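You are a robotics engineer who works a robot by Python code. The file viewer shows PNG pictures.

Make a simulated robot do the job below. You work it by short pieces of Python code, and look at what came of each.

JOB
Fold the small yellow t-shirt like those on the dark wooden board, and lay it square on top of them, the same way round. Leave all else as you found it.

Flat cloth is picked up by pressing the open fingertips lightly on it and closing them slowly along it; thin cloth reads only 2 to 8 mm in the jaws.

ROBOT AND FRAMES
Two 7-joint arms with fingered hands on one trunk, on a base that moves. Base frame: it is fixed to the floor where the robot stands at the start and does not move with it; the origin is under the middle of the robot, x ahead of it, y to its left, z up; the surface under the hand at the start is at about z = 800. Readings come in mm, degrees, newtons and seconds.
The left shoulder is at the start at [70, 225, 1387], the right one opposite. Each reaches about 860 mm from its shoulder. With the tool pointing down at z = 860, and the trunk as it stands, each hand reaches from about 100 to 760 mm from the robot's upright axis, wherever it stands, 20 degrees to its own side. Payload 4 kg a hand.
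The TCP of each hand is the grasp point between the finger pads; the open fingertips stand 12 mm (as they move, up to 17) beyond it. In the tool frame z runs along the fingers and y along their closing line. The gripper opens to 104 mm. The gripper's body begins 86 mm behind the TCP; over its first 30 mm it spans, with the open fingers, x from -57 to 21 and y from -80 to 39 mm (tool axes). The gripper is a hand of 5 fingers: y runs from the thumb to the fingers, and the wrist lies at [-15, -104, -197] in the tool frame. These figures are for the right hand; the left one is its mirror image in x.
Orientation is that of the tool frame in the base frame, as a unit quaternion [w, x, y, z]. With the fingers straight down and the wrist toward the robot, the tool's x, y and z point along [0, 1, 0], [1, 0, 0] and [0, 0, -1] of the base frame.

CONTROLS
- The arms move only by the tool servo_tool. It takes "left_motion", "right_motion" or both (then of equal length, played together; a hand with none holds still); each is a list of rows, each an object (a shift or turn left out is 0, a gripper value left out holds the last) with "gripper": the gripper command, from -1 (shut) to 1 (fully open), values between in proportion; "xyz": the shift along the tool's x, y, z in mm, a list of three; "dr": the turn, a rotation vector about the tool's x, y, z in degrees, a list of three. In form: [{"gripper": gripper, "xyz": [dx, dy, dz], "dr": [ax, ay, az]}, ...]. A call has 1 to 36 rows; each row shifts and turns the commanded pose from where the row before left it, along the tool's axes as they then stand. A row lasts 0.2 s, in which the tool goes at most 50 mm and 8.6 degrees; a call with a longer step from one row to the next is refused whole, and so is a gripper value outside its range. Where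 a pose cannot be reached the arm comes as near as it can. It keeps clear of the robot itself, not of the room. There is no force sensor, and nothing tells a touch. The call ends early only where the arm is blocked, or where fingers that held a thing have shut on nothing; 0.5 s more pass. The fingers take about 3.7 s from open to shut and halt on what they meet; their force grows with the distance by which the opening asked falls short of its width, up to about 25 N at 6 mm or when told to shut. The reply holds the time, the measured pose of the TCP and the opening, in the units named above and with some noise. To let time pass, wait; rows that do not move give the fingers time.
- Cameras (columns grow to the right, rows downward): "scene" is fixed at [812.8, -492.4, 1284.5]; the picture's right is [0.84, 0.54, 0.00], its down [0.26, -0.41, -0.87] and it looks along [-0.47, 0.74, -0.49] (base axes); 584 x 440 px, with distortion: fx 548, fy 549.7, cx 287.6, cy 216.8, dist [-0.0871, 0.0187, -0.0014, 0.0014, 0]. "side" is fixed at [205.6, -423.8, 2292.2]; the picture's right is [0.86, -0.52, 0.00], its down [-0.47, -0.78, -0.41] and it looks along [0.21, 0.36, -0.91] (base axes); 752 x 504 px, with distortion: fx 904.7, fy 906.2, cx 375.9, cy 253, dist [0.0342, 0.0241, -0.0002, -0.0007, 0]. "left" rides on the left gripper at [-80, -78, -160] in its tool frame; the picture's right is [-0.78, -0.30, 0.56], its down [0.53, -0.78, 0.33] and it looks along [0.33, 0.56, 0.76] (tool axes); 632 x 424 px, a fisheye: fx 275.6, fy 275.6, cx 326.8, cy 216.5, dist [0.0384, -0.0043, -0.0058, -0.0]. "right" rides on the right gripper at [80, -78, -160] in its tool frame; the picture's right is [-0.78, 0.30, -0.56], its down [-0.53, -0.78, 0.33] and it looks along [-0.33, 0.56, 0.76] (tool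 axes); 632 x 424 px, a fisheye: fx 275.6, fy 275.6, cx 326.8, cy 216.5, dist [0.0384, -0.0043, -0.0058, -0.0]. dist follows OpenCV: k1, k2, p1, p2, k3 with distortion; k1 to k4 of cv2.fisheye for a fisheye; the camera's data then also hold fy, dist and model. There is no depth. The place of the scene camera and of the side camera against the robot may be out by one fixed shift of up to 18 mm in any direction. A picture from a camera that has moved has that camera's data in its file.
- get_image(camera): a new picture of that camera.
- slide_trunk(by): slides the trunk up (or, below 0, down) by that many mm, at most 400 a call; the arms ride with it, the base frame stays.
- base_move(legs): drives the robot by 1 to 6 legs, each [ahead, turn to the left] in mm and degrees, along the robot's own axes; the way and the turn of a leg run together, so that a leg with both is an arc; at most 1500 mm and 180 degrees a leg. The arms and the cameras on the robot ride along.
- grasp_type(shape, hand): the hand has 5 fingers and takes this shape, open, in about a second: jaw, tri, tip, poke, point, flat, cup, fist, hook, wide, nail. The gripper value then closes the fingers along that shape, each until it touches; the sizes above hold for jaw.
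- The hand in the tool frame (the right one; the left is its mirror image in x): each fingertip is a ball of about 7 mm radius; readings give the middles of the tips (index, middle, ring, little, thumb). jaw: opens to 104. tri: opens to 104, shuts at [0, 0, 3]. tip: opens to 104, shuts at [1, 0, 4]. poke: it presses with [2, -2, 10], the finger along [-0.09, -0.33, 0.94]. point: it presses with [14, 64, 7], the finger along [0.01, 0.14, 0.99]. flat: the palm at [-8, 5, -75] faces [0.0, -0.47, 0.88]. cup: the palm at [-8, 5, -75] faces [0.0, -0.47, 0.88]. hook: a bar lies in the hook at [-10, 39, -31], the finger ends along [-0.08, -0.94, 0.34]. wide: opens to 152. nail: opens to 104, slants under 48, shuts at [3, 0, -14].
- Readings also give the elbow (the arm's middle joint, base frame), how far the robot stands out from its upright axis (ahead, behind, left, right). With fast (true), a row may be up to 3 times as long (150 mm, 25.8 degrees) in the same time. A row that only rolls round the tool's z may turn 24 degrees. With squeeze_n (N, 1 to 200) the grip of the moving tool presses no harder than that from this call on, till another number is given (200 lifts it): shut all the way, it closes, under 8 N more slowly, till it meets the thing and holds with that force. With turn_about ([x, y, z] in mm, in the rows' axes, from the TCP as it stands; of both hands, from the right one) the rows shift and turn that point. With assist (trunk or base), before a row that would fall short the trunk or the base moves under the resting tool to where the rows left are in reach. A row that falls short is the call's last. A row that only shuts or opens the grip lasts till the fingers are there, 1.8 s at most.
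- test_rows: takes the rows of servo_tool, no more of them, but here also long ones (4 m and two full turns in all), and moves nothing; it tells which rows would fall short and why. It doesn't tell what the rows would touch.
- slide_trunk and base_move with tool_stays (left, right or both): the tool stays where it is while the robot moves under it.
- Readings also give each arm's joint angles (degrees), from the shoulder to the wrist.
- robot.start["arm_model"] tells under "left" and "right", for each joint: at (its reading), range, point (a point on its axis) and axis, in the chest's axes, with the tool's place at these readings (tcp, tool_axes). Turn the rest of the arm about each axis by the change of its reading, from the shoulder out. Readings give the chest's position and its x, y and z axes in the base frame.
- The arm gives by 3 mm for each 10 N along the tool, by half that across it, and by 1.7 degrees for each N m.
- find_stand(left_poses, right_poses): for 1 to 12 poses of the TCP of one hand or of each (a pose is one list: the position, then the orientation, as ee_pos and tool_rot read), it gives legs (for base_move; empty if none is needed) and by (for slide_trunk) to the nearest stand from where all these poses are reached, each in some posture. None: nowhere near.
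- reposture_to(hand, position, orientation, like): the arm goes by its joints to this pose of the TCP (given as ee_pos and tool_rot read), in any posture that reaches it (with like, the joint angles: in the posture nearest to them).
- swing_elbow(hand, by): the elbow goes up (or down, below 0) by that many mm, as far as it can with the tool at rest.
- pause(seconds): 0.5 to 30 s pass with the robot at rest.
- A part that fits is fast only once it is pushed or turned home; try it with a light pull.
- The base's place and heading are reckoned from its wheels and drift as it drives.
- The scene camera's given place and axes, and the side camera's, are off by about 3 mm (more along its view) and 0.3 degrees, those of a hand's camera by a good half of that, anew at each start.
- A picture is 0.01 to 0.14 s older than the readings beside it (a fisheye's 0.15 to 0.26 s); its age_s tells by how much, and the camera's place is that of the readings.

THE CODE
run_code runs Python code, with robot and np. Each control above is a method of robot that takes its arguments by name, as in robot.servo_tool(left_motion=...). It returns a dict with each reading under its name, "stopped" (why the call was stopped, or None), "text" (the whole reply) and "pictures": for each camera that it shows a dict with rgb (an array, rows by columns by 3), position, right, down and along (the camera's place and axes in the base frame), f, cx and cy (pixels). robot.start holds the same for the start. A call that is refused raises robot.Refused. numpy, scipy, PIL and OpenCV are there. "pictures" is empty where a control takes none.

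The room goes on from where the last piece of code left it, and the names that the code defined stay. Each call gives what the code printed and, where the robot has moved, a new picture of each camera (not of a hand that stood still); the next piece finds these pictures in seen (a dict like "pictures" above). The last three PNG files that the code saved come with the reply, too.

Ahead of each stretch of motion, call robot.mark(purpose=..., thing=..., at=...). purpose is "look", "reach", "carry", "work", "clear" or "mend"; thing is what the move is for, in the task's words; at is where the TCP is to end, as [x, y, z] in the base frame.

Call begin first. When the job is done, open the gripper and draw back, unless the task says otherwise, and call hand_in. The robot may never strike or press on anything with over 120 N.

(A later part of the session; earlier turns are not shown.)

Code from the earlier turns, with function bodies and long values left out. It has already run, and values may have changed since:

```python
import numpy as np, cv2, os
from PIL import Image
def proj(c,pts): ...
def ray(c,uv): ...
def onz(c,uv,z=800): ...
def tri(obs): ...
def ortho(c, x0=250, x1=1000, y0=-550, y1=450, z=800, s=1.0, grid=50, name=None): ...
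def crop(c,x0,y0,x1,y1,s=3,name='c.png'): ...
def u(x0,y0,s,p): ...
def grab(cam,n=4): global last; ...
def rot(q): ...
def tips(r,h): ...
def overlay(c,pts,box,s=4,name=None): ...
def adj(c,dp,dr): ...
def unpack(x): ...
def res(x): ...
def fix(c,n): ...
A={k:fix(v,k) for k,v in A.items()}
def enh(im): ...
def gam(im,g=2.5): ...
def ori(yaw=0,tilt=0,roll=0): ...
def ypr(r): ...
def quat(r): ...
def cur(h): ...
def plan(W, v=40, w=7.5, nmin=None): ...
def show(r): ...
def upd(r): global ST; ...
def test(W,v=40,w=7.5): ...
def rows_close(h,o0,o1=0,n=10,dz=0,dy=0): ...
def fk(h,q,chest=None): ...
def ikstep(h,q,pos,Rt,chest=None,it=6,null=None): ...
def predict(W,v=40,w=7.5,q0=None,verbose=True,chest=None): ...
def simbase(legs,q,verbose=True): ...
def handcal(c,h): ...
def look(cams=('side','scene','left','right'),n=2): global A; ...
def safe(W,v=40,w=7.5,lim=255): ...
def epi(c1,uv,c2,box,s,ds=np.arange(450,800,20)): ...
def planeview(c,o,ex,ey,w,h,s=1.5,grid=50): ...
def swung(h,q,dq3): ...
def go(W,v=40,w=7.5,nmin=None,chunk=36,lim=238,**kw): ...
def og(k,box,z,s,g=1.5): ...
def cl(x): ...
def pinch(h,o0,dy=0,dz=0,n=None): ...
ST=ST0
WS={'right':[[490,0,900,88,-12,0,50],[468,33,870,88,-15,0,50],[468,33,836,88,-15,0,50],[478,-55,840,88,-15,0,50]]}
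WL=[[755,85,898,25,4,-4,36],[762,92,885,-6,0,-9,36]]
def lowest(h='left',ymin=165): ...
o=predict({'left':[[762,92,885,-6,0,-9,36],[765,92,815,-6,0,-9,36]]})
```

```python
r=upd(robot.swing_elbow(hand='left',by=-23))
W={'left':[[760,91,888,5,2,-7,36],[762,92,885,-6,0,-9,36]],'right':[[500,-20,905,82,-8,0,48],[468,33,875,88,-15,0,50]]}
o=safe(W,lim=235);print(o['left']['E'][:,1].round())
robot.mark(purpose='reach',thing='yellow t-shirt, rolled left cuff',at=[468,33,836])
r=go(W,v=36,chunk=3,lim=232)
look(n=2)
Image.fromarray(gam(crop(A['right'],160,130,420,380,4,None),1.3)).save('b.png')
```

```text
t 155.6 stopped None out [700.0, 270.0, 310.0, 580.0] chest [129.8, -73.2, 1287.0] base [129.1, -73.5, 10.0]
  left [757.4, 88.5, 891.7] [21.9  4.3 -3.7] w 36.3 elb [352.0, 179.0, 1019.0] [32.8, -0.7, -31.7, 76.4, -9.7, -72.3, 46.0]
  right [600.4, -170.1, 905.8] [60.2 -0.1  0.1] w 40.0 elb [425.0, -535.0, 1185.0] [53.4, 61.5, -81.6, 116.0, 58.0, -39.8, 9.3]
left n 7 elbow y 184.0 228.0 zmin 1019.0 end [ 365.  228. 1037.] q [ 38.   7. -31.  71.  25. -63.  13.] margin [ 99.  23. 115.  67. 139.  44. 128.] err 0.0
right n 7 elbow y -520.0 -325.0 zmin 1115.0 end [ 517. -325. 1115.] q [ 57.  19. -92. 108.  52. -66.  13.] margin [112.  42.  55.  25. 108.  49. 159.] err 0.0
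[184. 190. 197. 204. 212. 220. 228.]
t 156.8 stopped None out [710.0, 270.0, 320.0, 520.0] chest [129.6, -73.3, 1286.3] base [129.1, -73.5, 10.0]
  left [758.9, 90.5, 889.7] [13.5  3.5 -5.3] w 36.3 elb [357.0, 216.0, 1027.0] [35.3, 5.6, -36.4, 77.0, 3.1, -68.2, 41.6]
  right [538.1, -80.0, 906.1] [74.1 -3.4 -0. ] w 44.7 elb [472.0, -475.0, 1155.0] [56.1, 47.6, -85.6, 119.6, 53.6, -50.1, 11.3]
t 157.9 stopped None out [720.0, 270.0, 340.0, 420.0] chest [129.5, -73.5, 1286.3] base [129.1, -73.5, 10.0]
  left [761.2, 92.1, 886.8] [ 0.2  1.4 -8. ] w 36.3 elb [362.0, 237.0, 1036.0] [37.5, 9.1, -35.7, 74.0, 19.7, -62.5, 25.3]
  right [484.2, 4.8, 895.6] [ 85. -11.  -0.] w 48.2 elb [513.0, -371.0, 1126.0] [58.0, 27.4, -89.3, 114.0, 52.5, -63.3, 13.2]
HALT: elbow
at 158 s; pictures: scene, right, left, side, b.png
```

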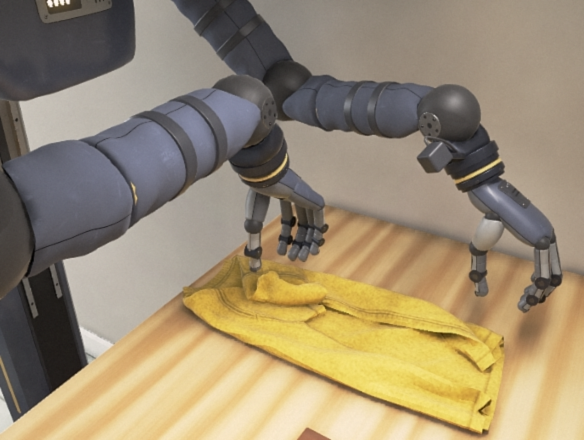

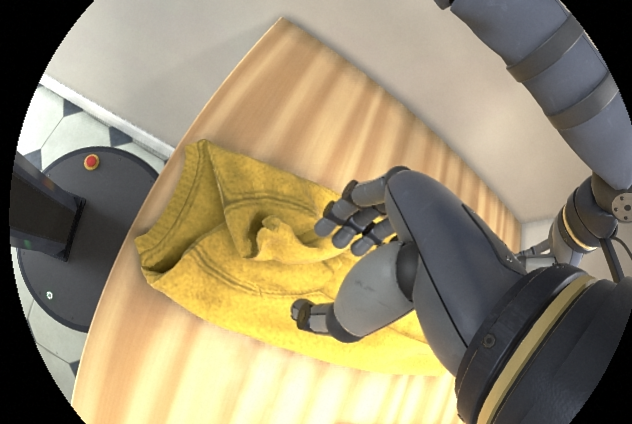

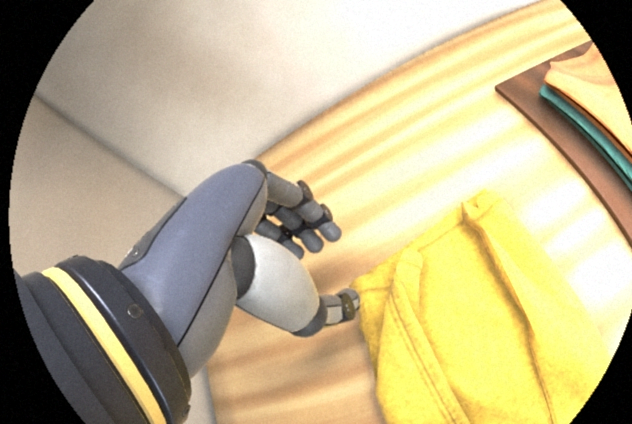

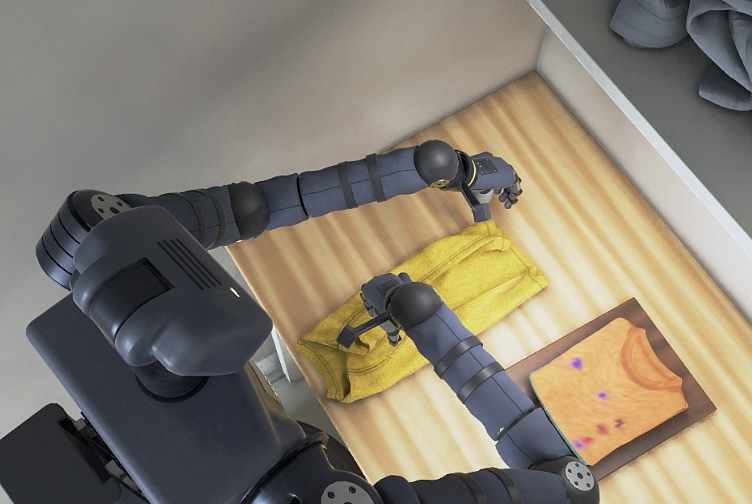

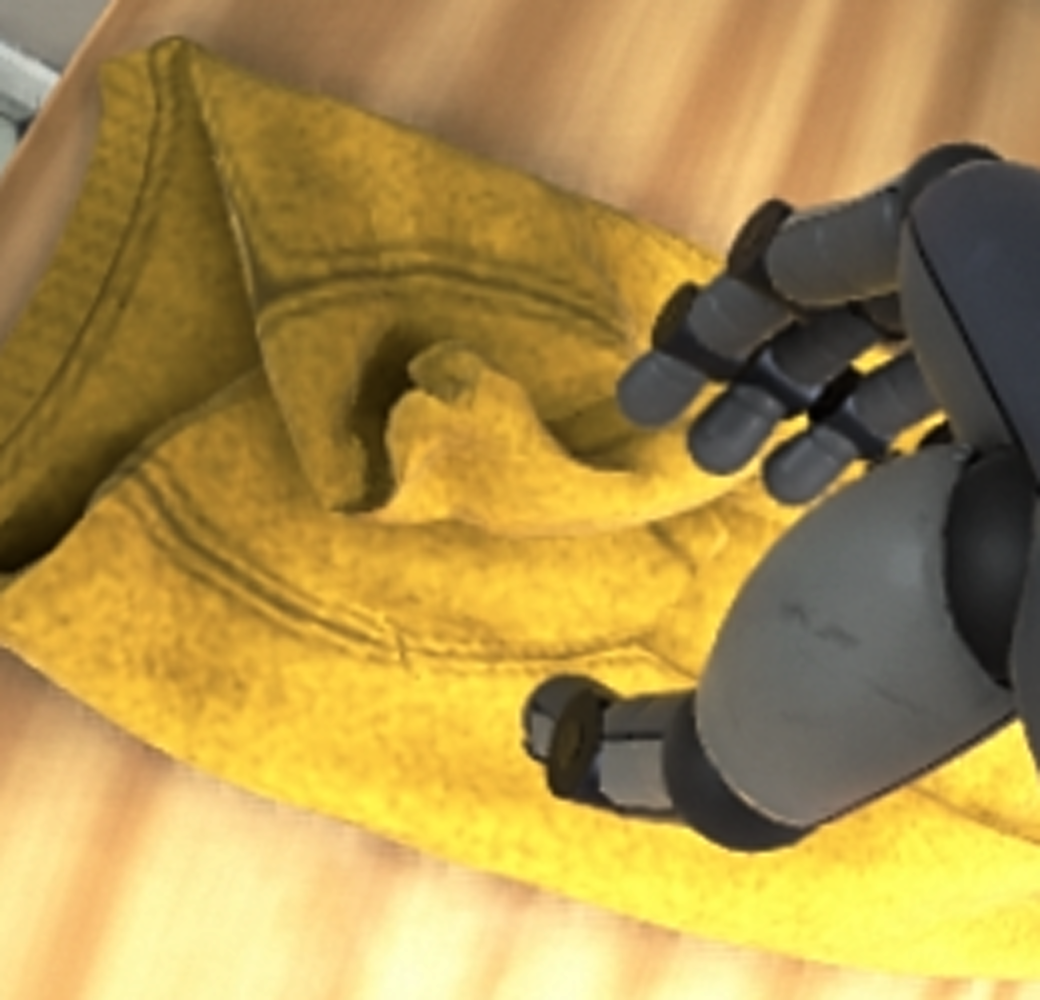

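```python
robot.mark(purpose='work',thing='yellow t-shirt, smooth the left cuff',at=[474,-50,839])
r=go({'right':[[464,29,865,88,-15,0,50],[464,28,835,88,-15,0,50],[467,-5,836,88,-15,0,50]]},v=[22,12,9])
print(tips(ST,'right').round())
look(('right','scene','side'),2)
Image.fromarray(gam(crop(A['right'],160,130,420,380,4,None),1.3)).save('b.png')
crop(A['scene'],170,220,400,400,4,'a.png')
```

```text
t 160.3 stopped None out [720.0, 270.0, 340.0, 410.0] chest [129.6, -73.1, 1287.2] base [129.1, -73.5, 10.0]
  left [760.8, 92.3, 886.8] [ 0.3  1.4 -8. ] w 36.3 elb [361.0, 237.0, 1037.0] [37.4, 9.2, -35.7, 74.1, 19.6, -62.5, 25.4]
  right [466.9, -4.0, 836.3] [ 87.8 -14.7  -0.1] w 49.1 elb [503.0, -361.0, 1107.0] [54.3, 25.2, -94.9, 108.6, 48.5, -60.5, 10.8]
[[462.  26. 824.]
 [479.  25. 824.]
 [495.  26. 828.]
 [511.  31. 839.]
 [466. -37. 841.]]
at 160 s; pictures: scene, right, side, b.png, a.png
```

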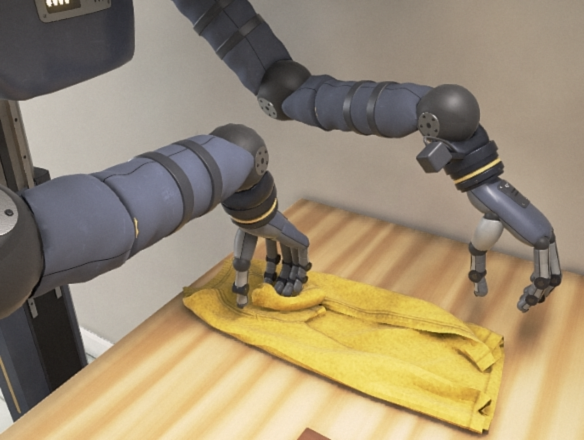

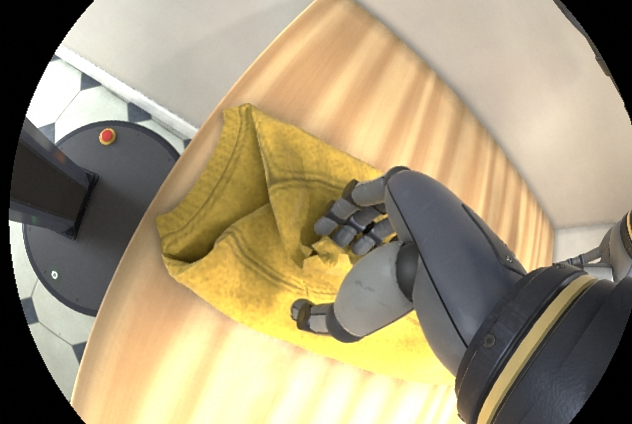

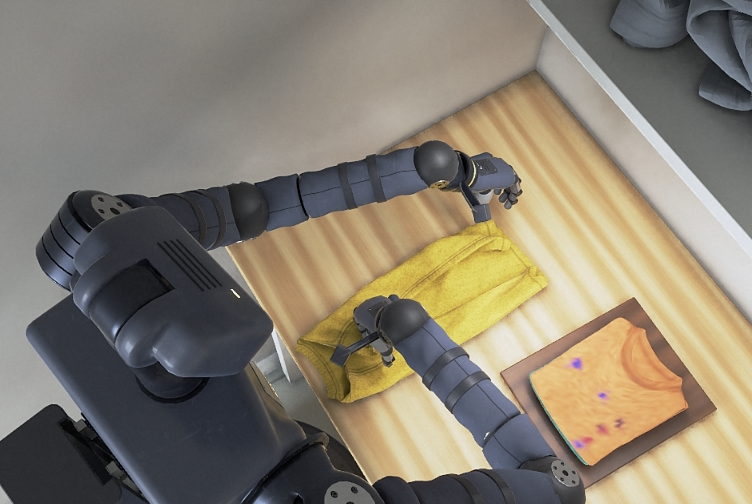

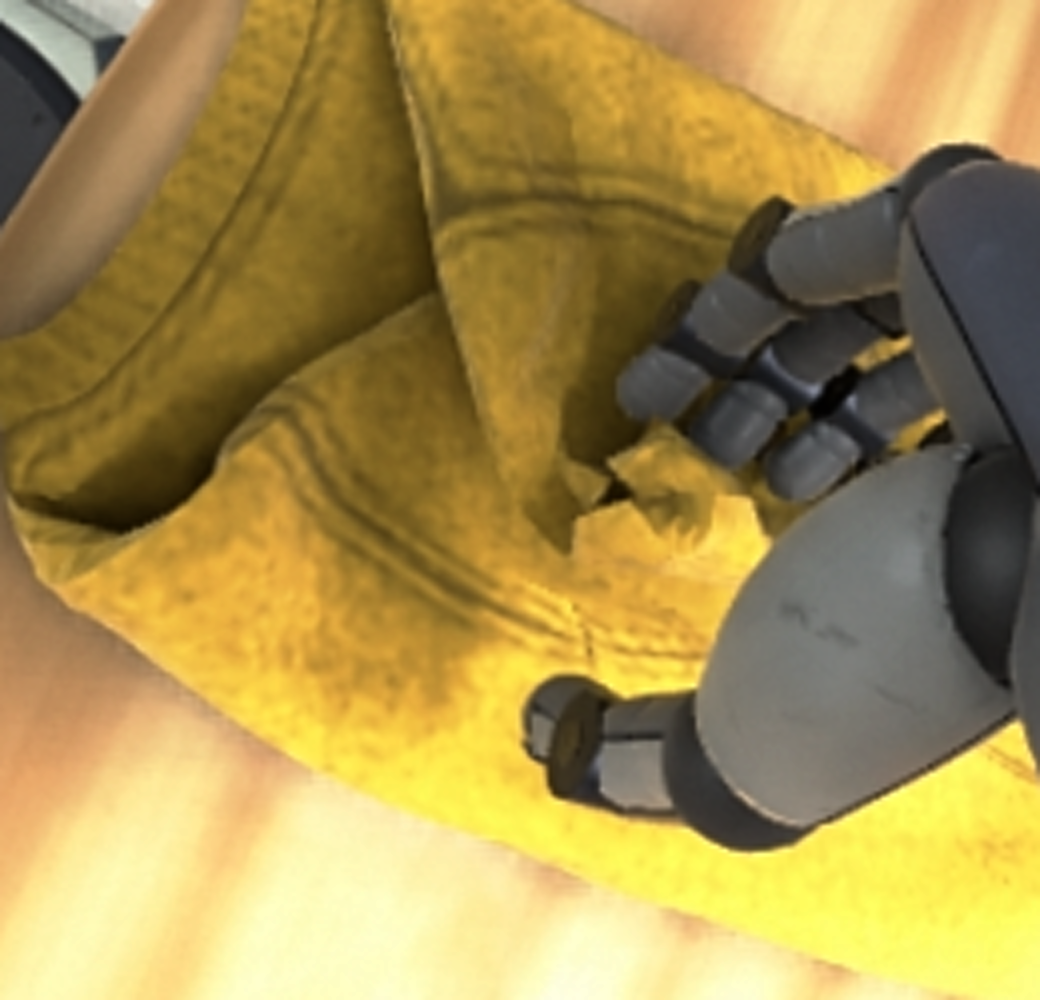

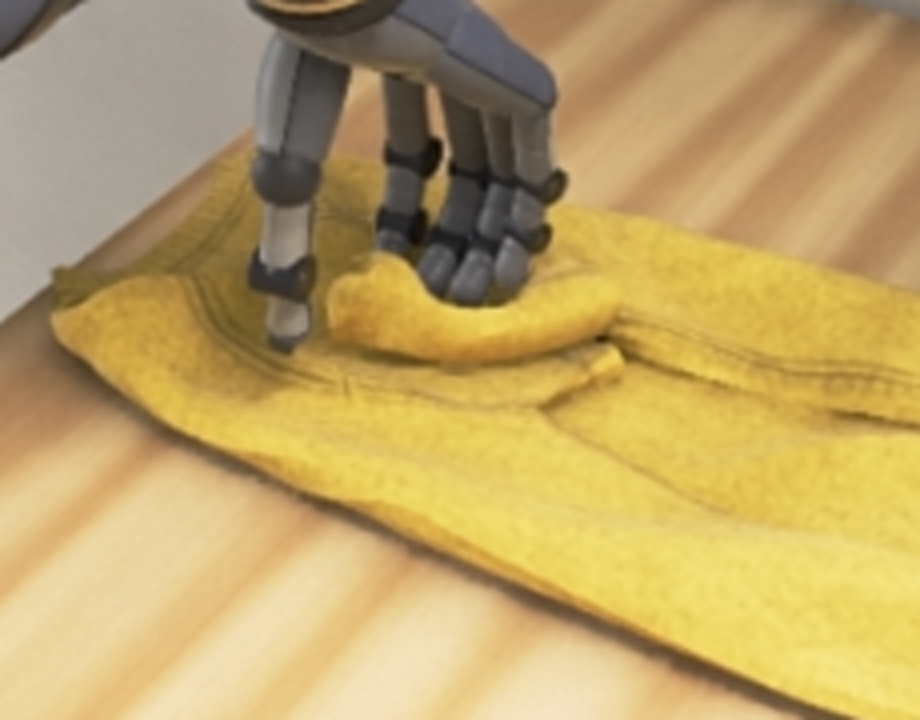

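```python
r=go({'right':[[473,-40,835,88,-15,0,50],[478,-68,836,88,-15,0,50],[520,-80,885,75,-10,0,46]]},v=[9,9,22])
look(('right','scene','side'),3)
ortho(A['side'],330,900,-250,300,z=812,s=1.6,name='c.png')
Image.fromarray(gam(crop(A['right'],100,60,420,330,3.4,None),1.3)).save('b.png')
crop(A['scene'],170,220,400,400,4,'a.png')
```

```text
t 162.9 stopped None out [720.0, 270.0, 340.0, 500.0] chest [129.7, -73.3, 1286.6] base [129.1, -73.5, 10.0]
  left [760.8, 92.2, 886.8] [ 0.3  1.4 -8. ] w 36.3 elb [361.0, 237.0, 1036.0] [37.4, 9.2, -35.6, 74.1, 19.6, -62.6, 25.4]
  right [520.7, -80.2, 885.0] [ 75.1 -10.1   0.1] w 44.1 elb [484.0, -455.0, 1150.0] [57.4, 43.3, -89.7, 118.2, 52.1, -55.9, 14.2]
at 163 s; pictures: scene, right, side, c.png, b.png, a.png
```

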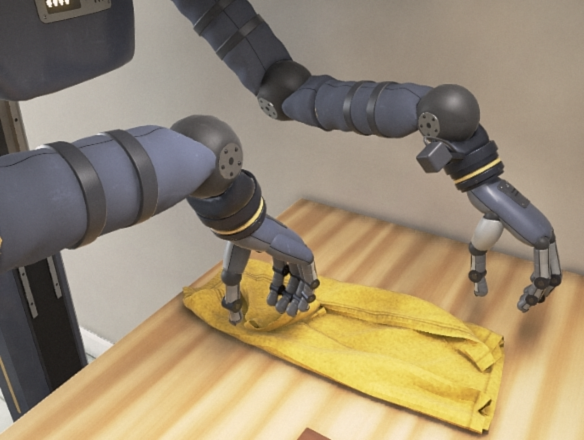

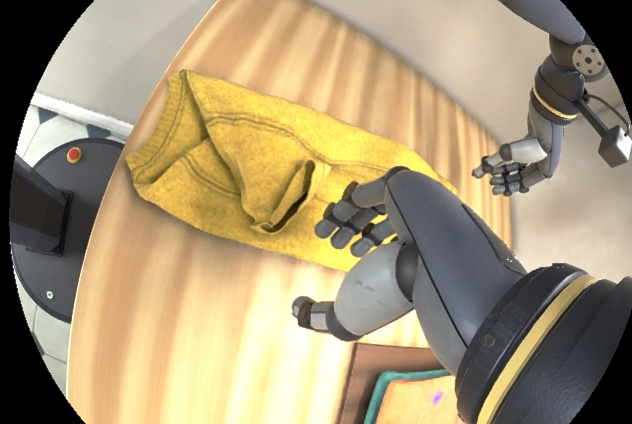

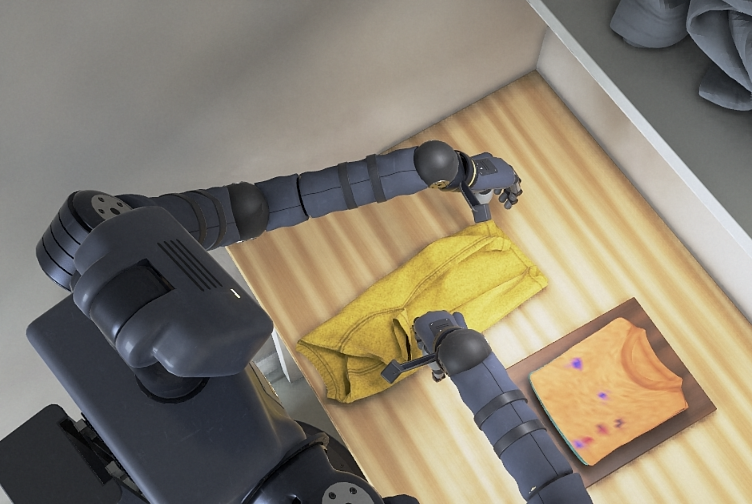

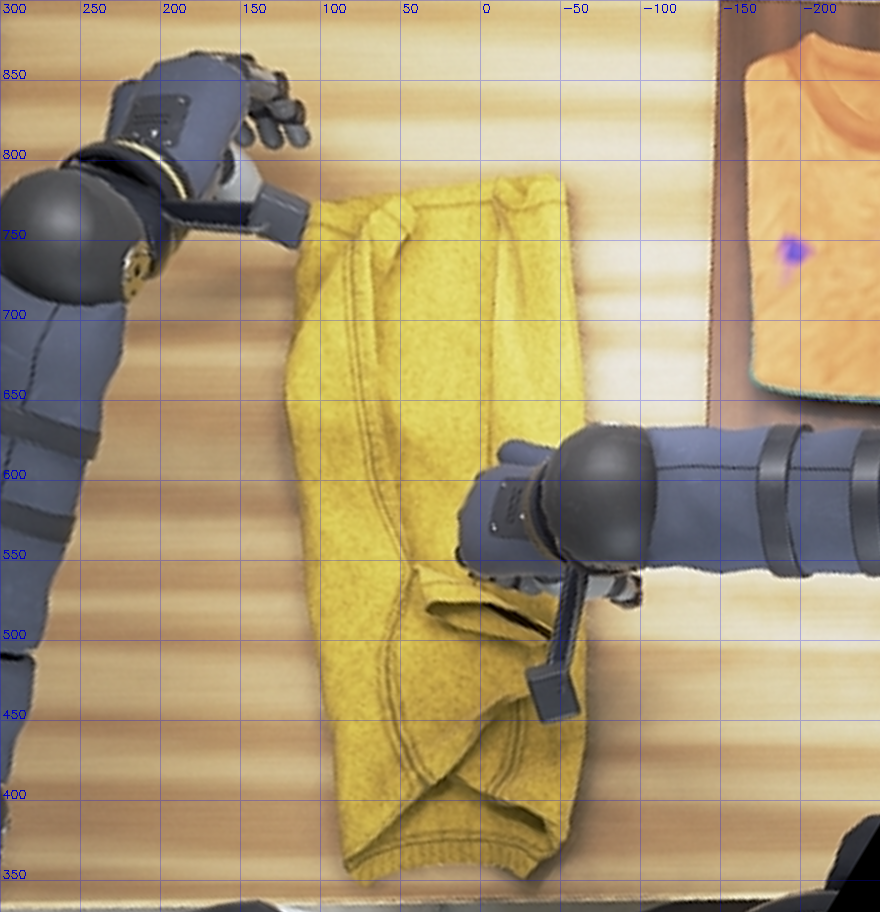

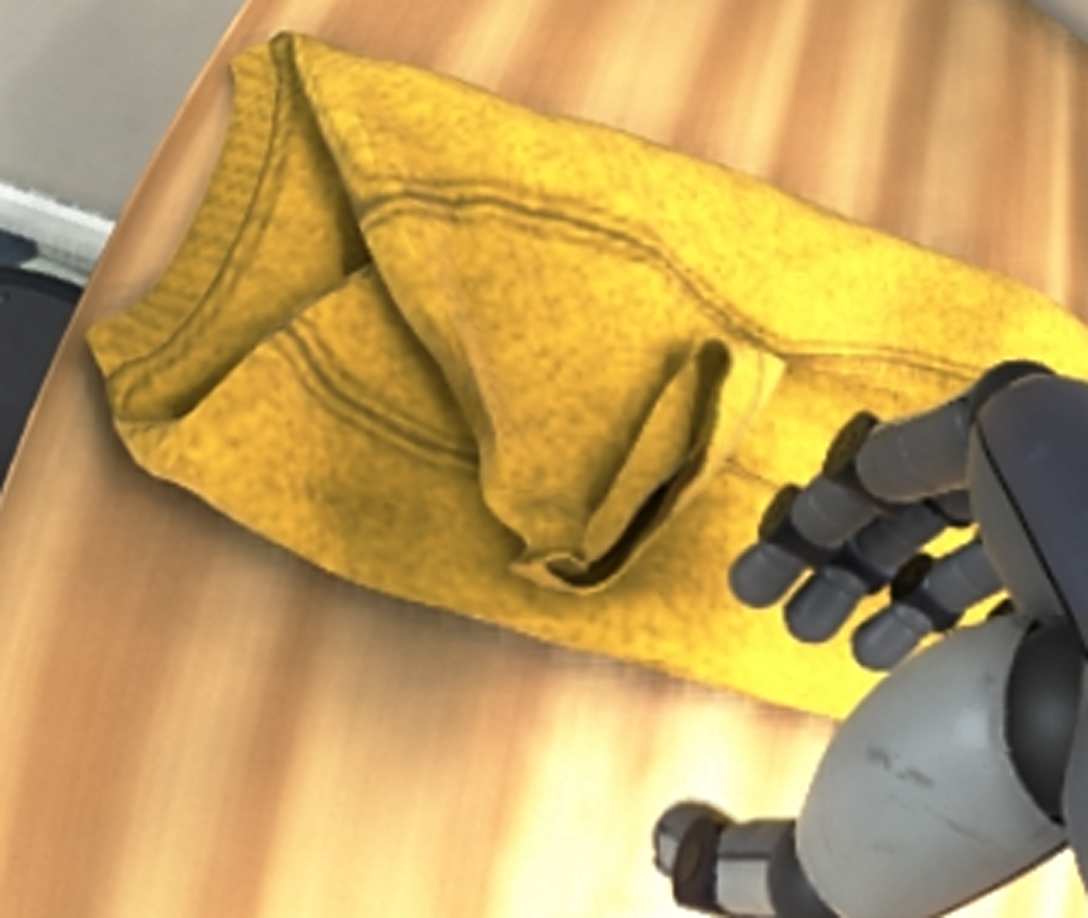

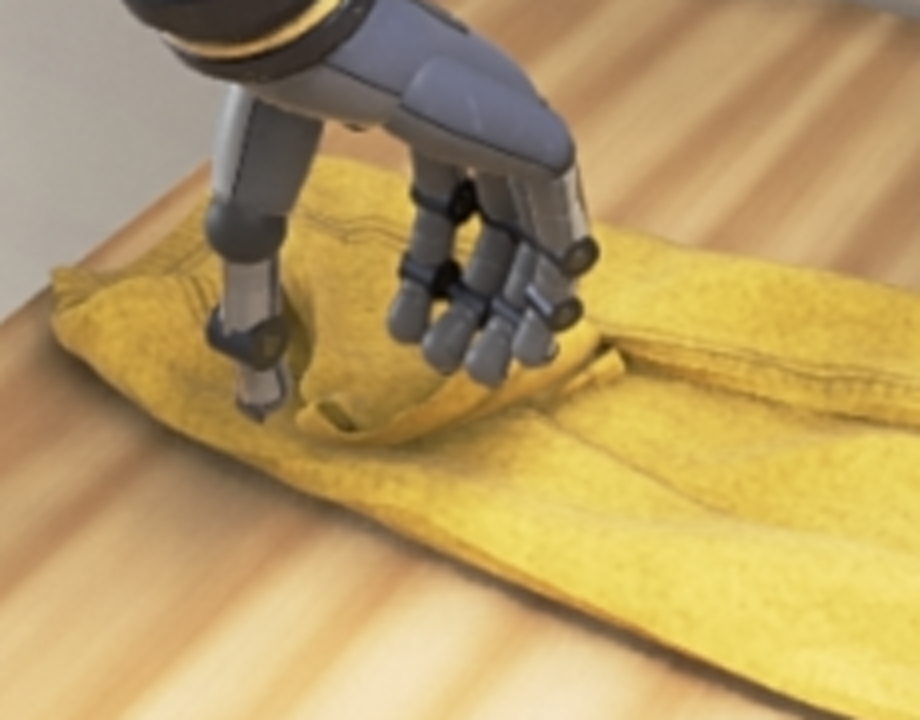

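```python
box=(420,570,-90,70)
Image.fromarray(np.vstack([np.hstack([og('scene',box,z,3.3,1.2),og('right',box,z,3.3,1.5),og('side',box,z,3.3,1.2)]) for z in (818,830)])).save('a.png')
Sc=A['scene'];Rr=A['right']
print(tri([(Rr,u(100,60,3.4,(510,568))),(Sc,u(170,220,4,(297,418)))]))
print(tri([(Rr,u(100,60,3.4,(570,575))),(Sc,u(170,220,4,(340,417)))]))
```

```text
(array([478.8, -53.7, 822.1]), [0.5, 0.5])
(array([493.8, -51.6, 827.4]), [1.0, 1.0])
at 163 s; pictures: a.png
```

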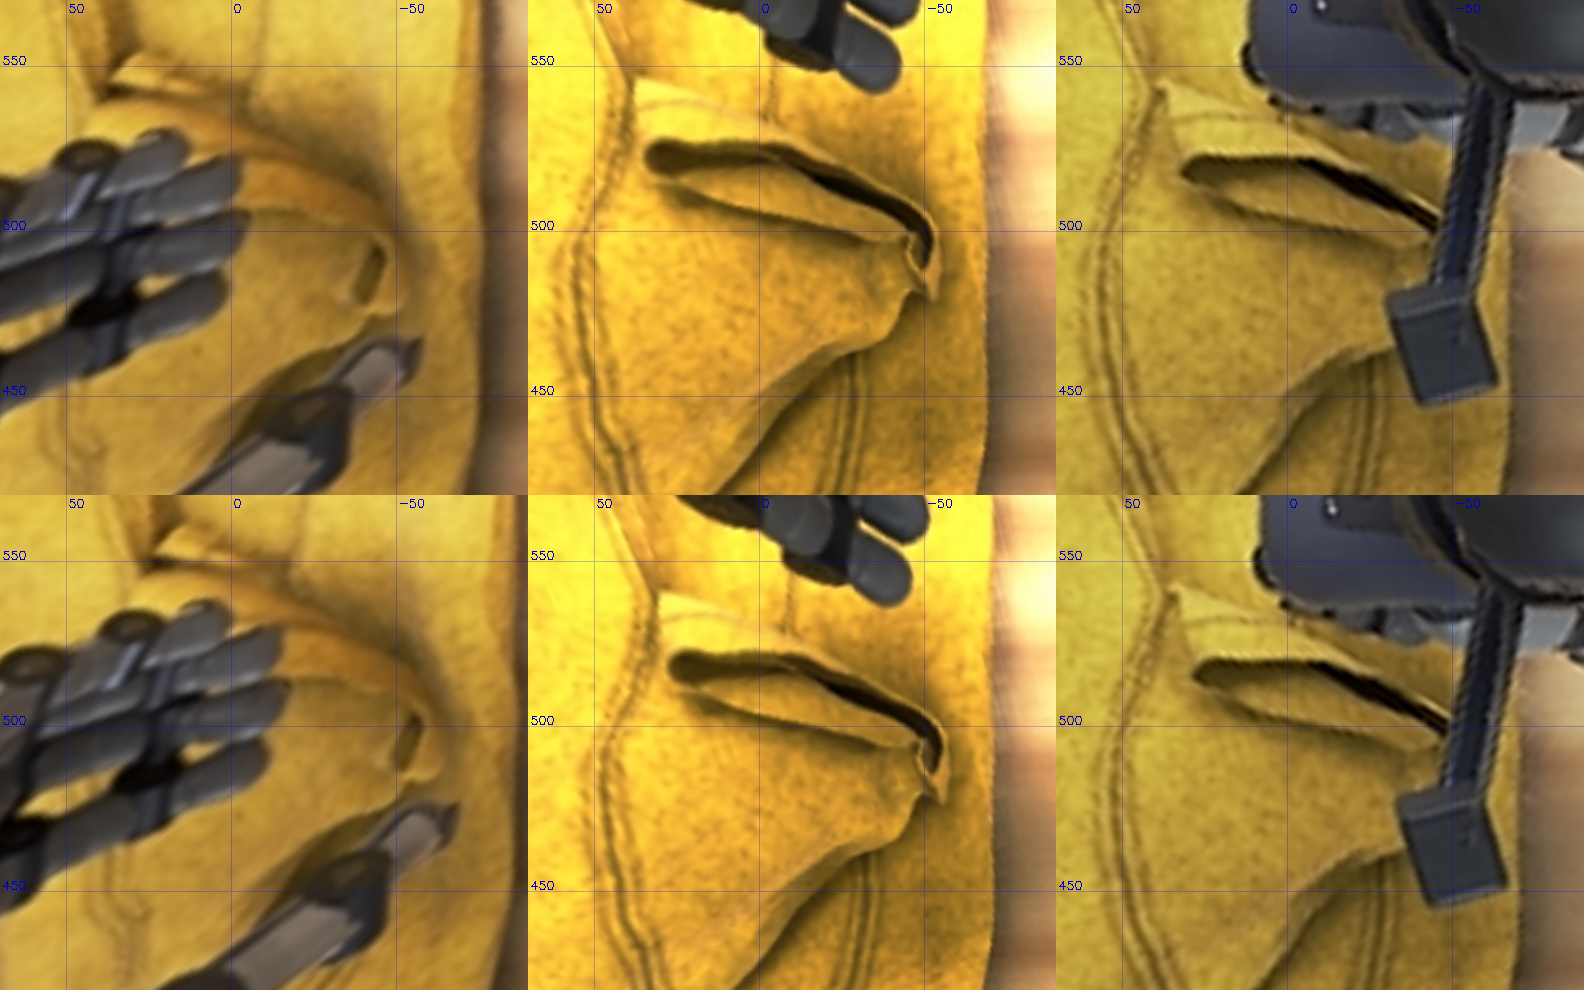

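```python
robot.mark(purpose='mend',thing='yellow t-shirt, left flap too far in',at=[487,-45,826])
r=go({'right':[[489,-48,860,88,-2,0,30],[487,-45,826,88,0,0,29]]},v=[22,12])
look(('right',),1);b=crop(A['right'],220,170,420,360,4,None)
r=pinch('right',29,dy=3)
look(('right',),1);Image.fromarray(np.hstack([b,crop(A['right'],220,170,420,360,4,None)])).save('b.png')
```

```text
t 165.1 stopped None out [720.0, 270.0, 340.0, 490.0] chest [129.5, -73.4, 1286.7] base [129.1, -73.5, 10.0]
  left [760.7, 92.2, 886.9] [ 0.3  1.4 -8. ] w 36.3 elb [361.0, 237.0, 1036.0] [37.4, 9.2, -35.6, 74.1, 19.6, -62.6, 25.4]
  right [486.4, -44.8, 825.1] [88.1 -0.1  0.2] w 28.8 elb [469.0, -444.0, 1116.0] [49.8, 40.5, -93.8, 111.2, 50.6, -38.1, -1.4]
t 167.6 stopped None out [720.0, 270.0, 340.0, 490.0] chest [129.6, -73.4, 1286.7] base [129.1, -73.5, 10.0]
  left [760.8, 92.2, 886.9] [ 0.3  1.4 -8. ] w 36.3 elb [361.0, 237.0, 1036.0] [37.4, 9.2, -35.6, 74.1, 19.6, -62.6, 25.4]
  right [486.5, -41.8, 825.0] [88.1 -0.1  0.2] w 4.6 elb [470.0, -442.0, 1114.0] [49.8, 40.0, -93.7, 111.0, 50.4, -38.4, -1.1]
[[6.6, 9.8, 4.5], [-10.9, 8.5, 3.2], [-27.7, 5.1, 1.1], [-43.4, 7.2, -12.3], [1.0, 4.3, -2.7]]
at 168 s; pictures: scene, right, side, b.png
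```

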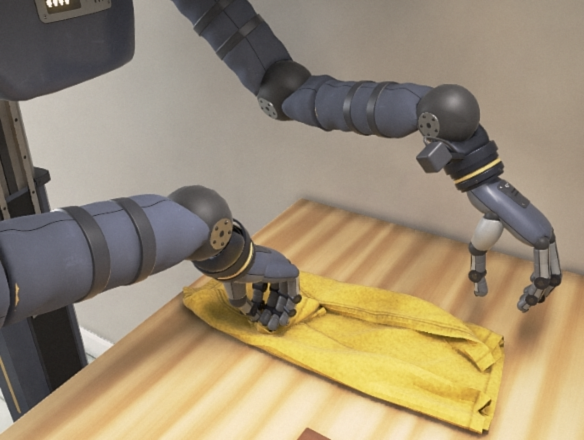

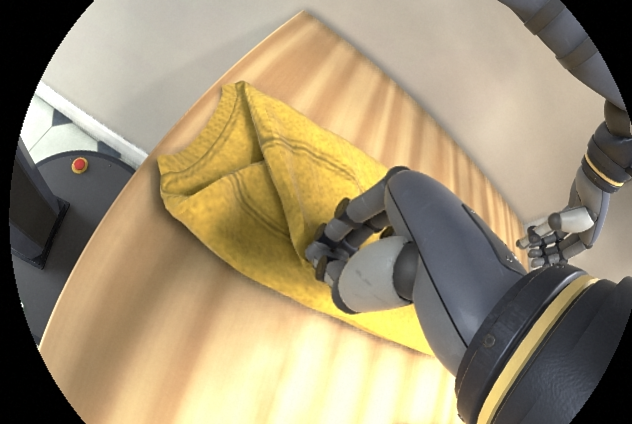

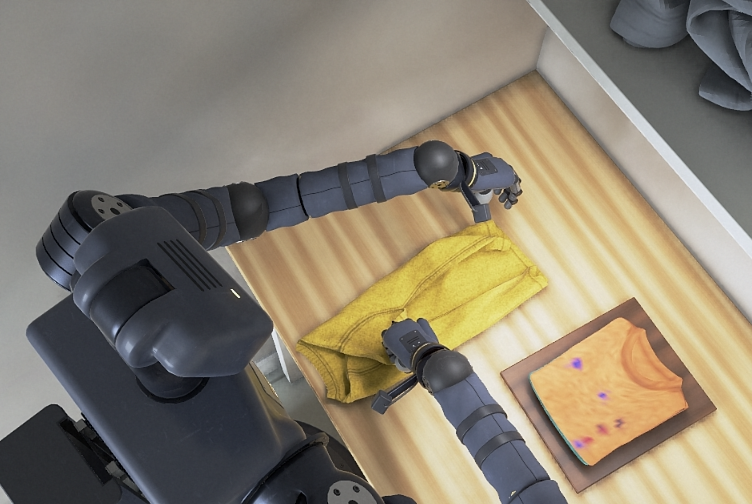

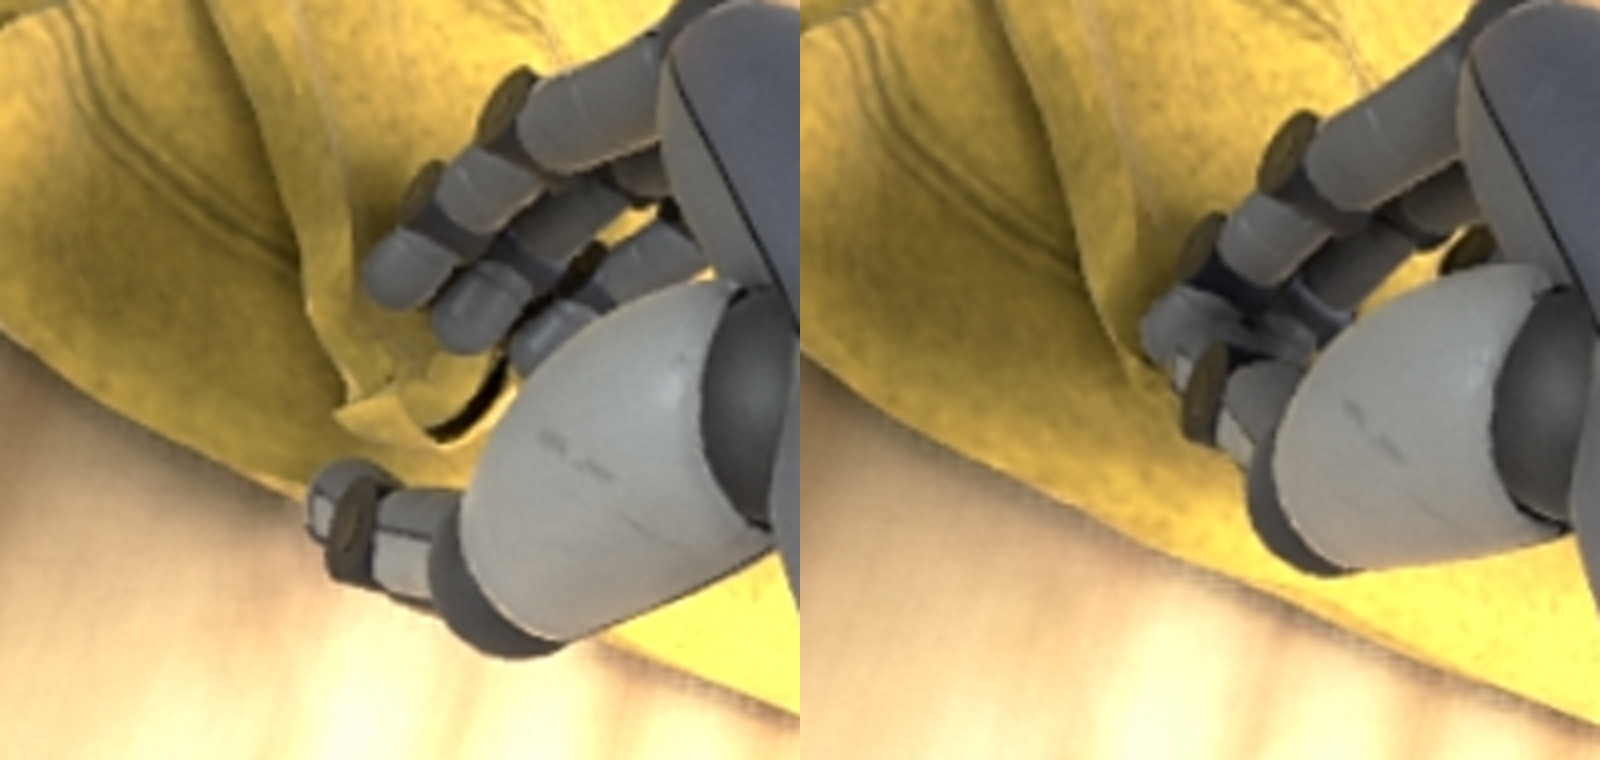

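```python
robot.mark(purpose='mend',thing='yellow t-shirt, left flap too far in',at=[468,65,895])
r=go({'right':[[481,-15,865,86,0,0,0],[468,65,897,82,0,0,0]]},v=16)
look(('right','scene','side'),2)
ortho(A['side'],330,900,-250,300,z=808,s=1.6,name='c.png')
Image.fromarray(gam(crop(A['right'],100,60,420,380,3,None),1.2)).save('b.png')
```

```text
t 169.9 stopped None out [720.0, 270.0, 340.0, 390.0] chest [129.6, -73.0, 1286.5] base [129.1, -73.5, 10.0]
  left [760.8, 92.4, 886.8] [ 0.3  1.4 -8. ] w 36.3 elb [361.0, 237.0, 1036.0] [37.4, 9.2, -35.6, 74.2, 19.6, -62.6, 25.5]
  right [467.7, 65.9, 897.8] [81.7  0.1 -0.3] w 3.6 elb [498.0, -349.0, 1095.0] [51.9, 23.0, -87.4, 113.4, 40.5, -57.0, 20.4]
at 172 s; pictures: scene, right, side, c.png, b.png
```

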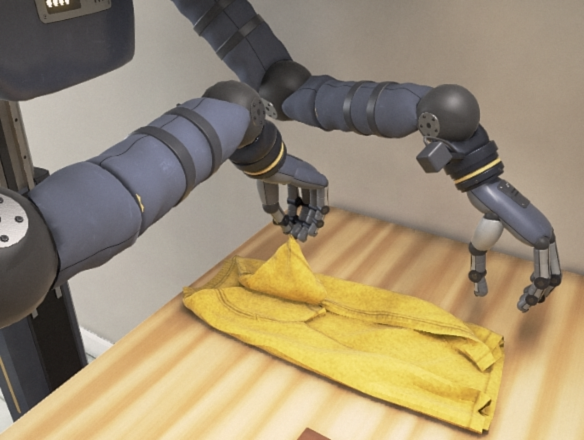

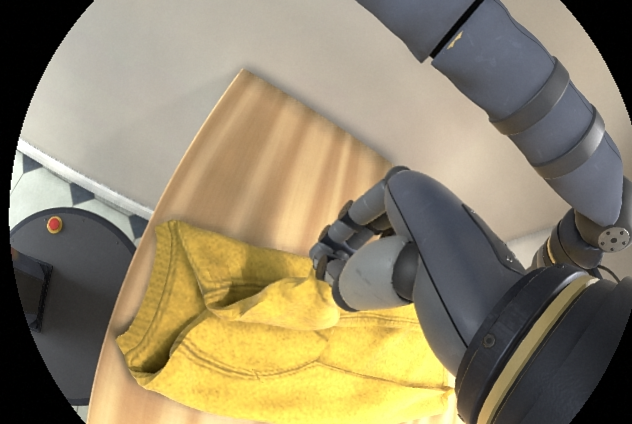

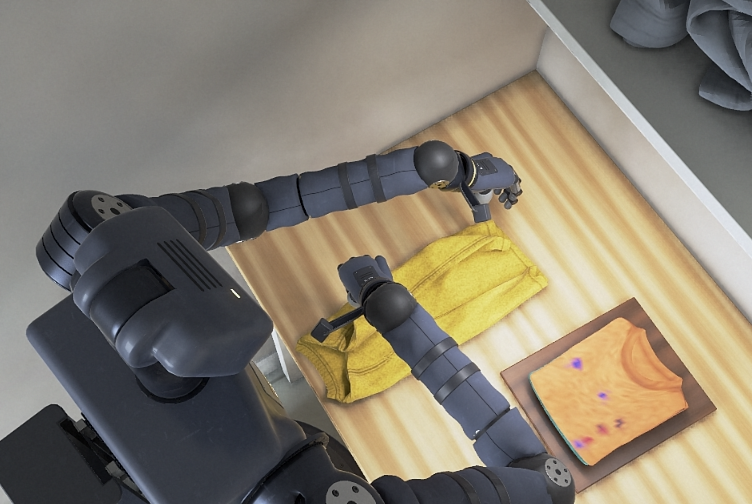

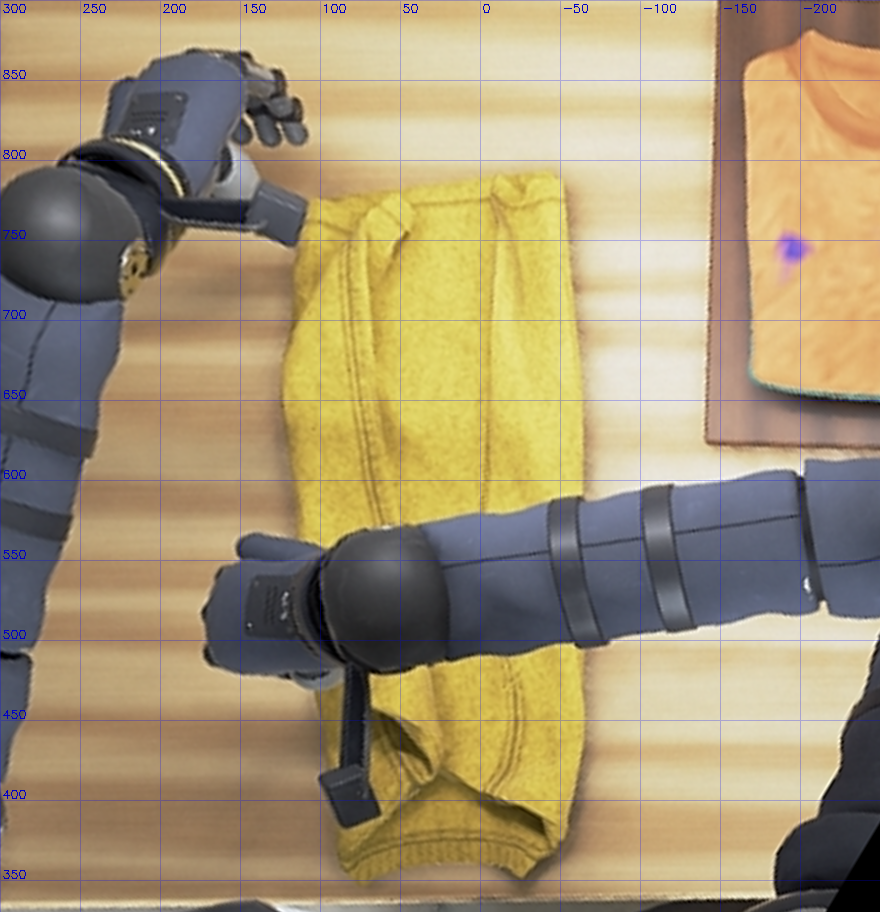

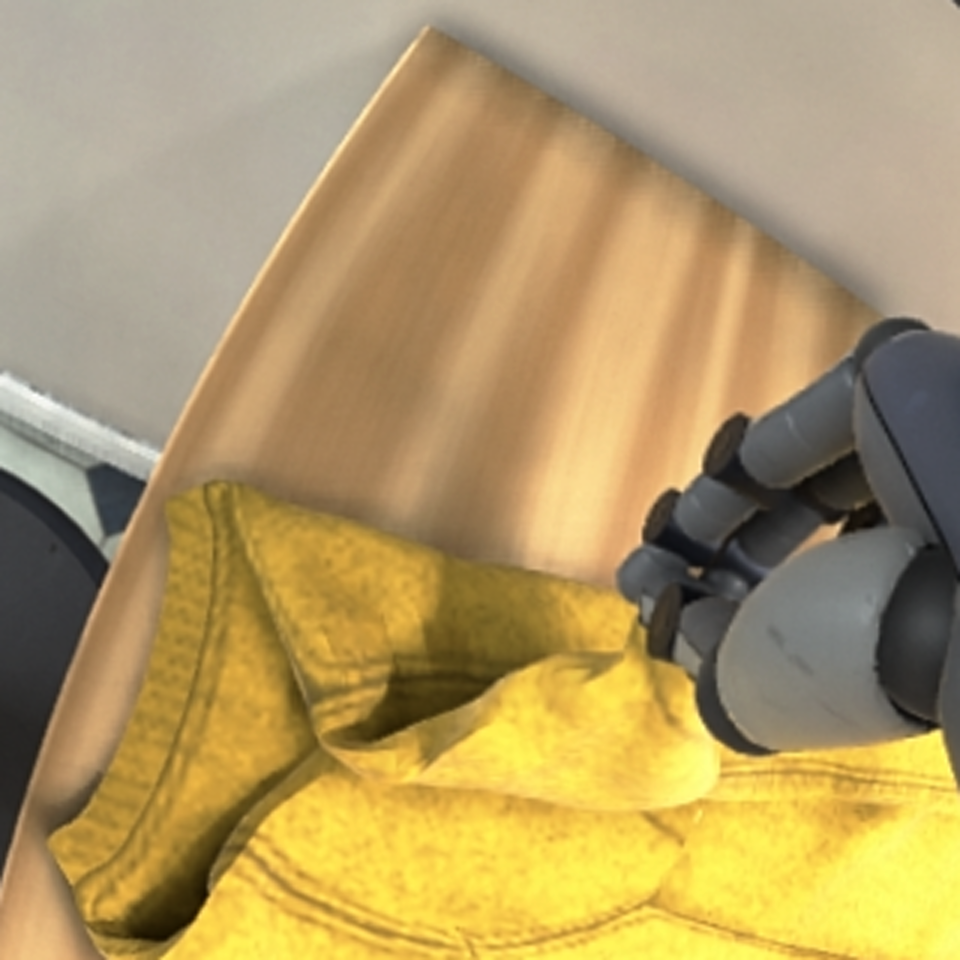

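```python
W={'right':[[463,125,912,80,18,0,0],[459,192,876,78,36,0,0],[459,120,900,80,20,0,0],[461,45,882,84,4,0,0],[463,0,842,86,-4,0,0]]}
predict(W);test(W)
```

```text
right n 13 elbow y -394.0 -315.0 zmin 999.0 end [ 494. -394. 1111.] q [ 54.  31. -97. 113.  43. -48.  15.] margin [ 93.  37.  50.  29. 121.  62. 146.] err 0.0
13 every row is in reach
right fingertips at the last pose, as now bent (base frame): [[462.0, 10.0, 837.0], [476.0, 6.0, 838.0], [491.0, 1.0, 841.0], [507.0, 2.0, 854.0], [464.0, 4.0, 844.0]]
at 176 s; pictures: scene, side
```

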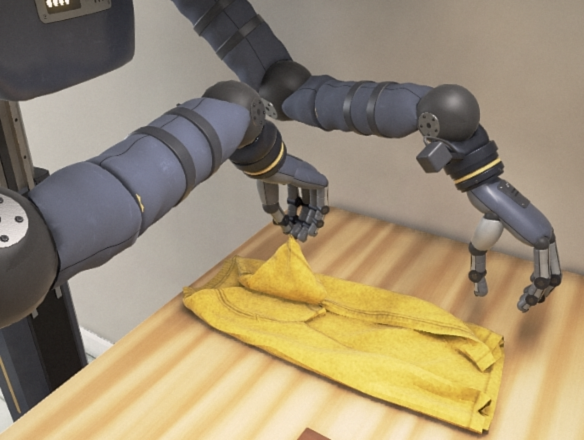

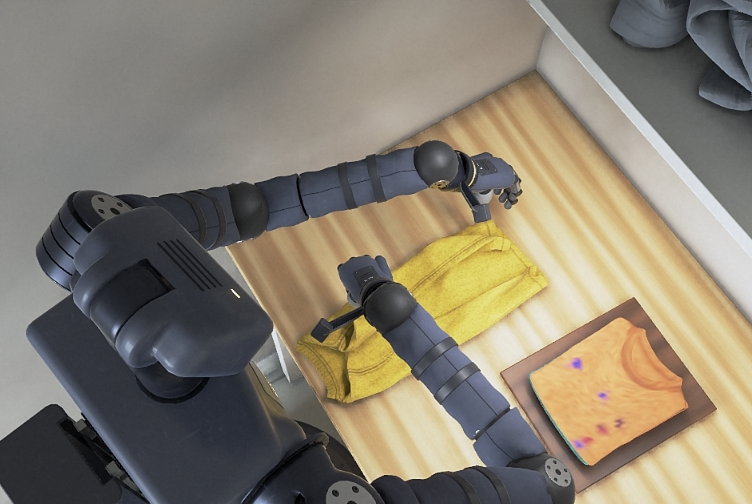

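```python
robot.mark(purpose='mend',thing='yellow t-shirt, left flap too far in',at=[459,192,876])
r=go({'right':W['right'][:2]},v=18,w=6)
look(('right','scene','side'),2)
ortho(A['side'],330,900,-250,300,z=808,s=1.6,name='c.png')
Image.fromarray(gam(crop(A['right'],60,100,420,424,3,None),1.2)).save('b.png')
```

```text
t 178.9 stopped None out [720.0, 270.0, 340.0, 350.0] chest [129.3, -73.2, 1286.5] base [129.1, -73.5, 10.0]
  left [760.6, 92.2, 887.0] [ 0.3  1.4 -8. ] w 36.3 elb [361.0, 237.0, 1036.0] [37.4, 9.2, -35.6, 74.1, 19.6, -62.6, 25.4]
  right [458.3, 190.5, 875.7] [78.  35.8  0.1] w 2.7 elb [393.0, -316.0, 997.0] [26.3, 13.7, -76.7, 95.8, 7.5, -17.5, 22.4]
at 179 s; pictures: scene, right, side, c.png, b.png
```

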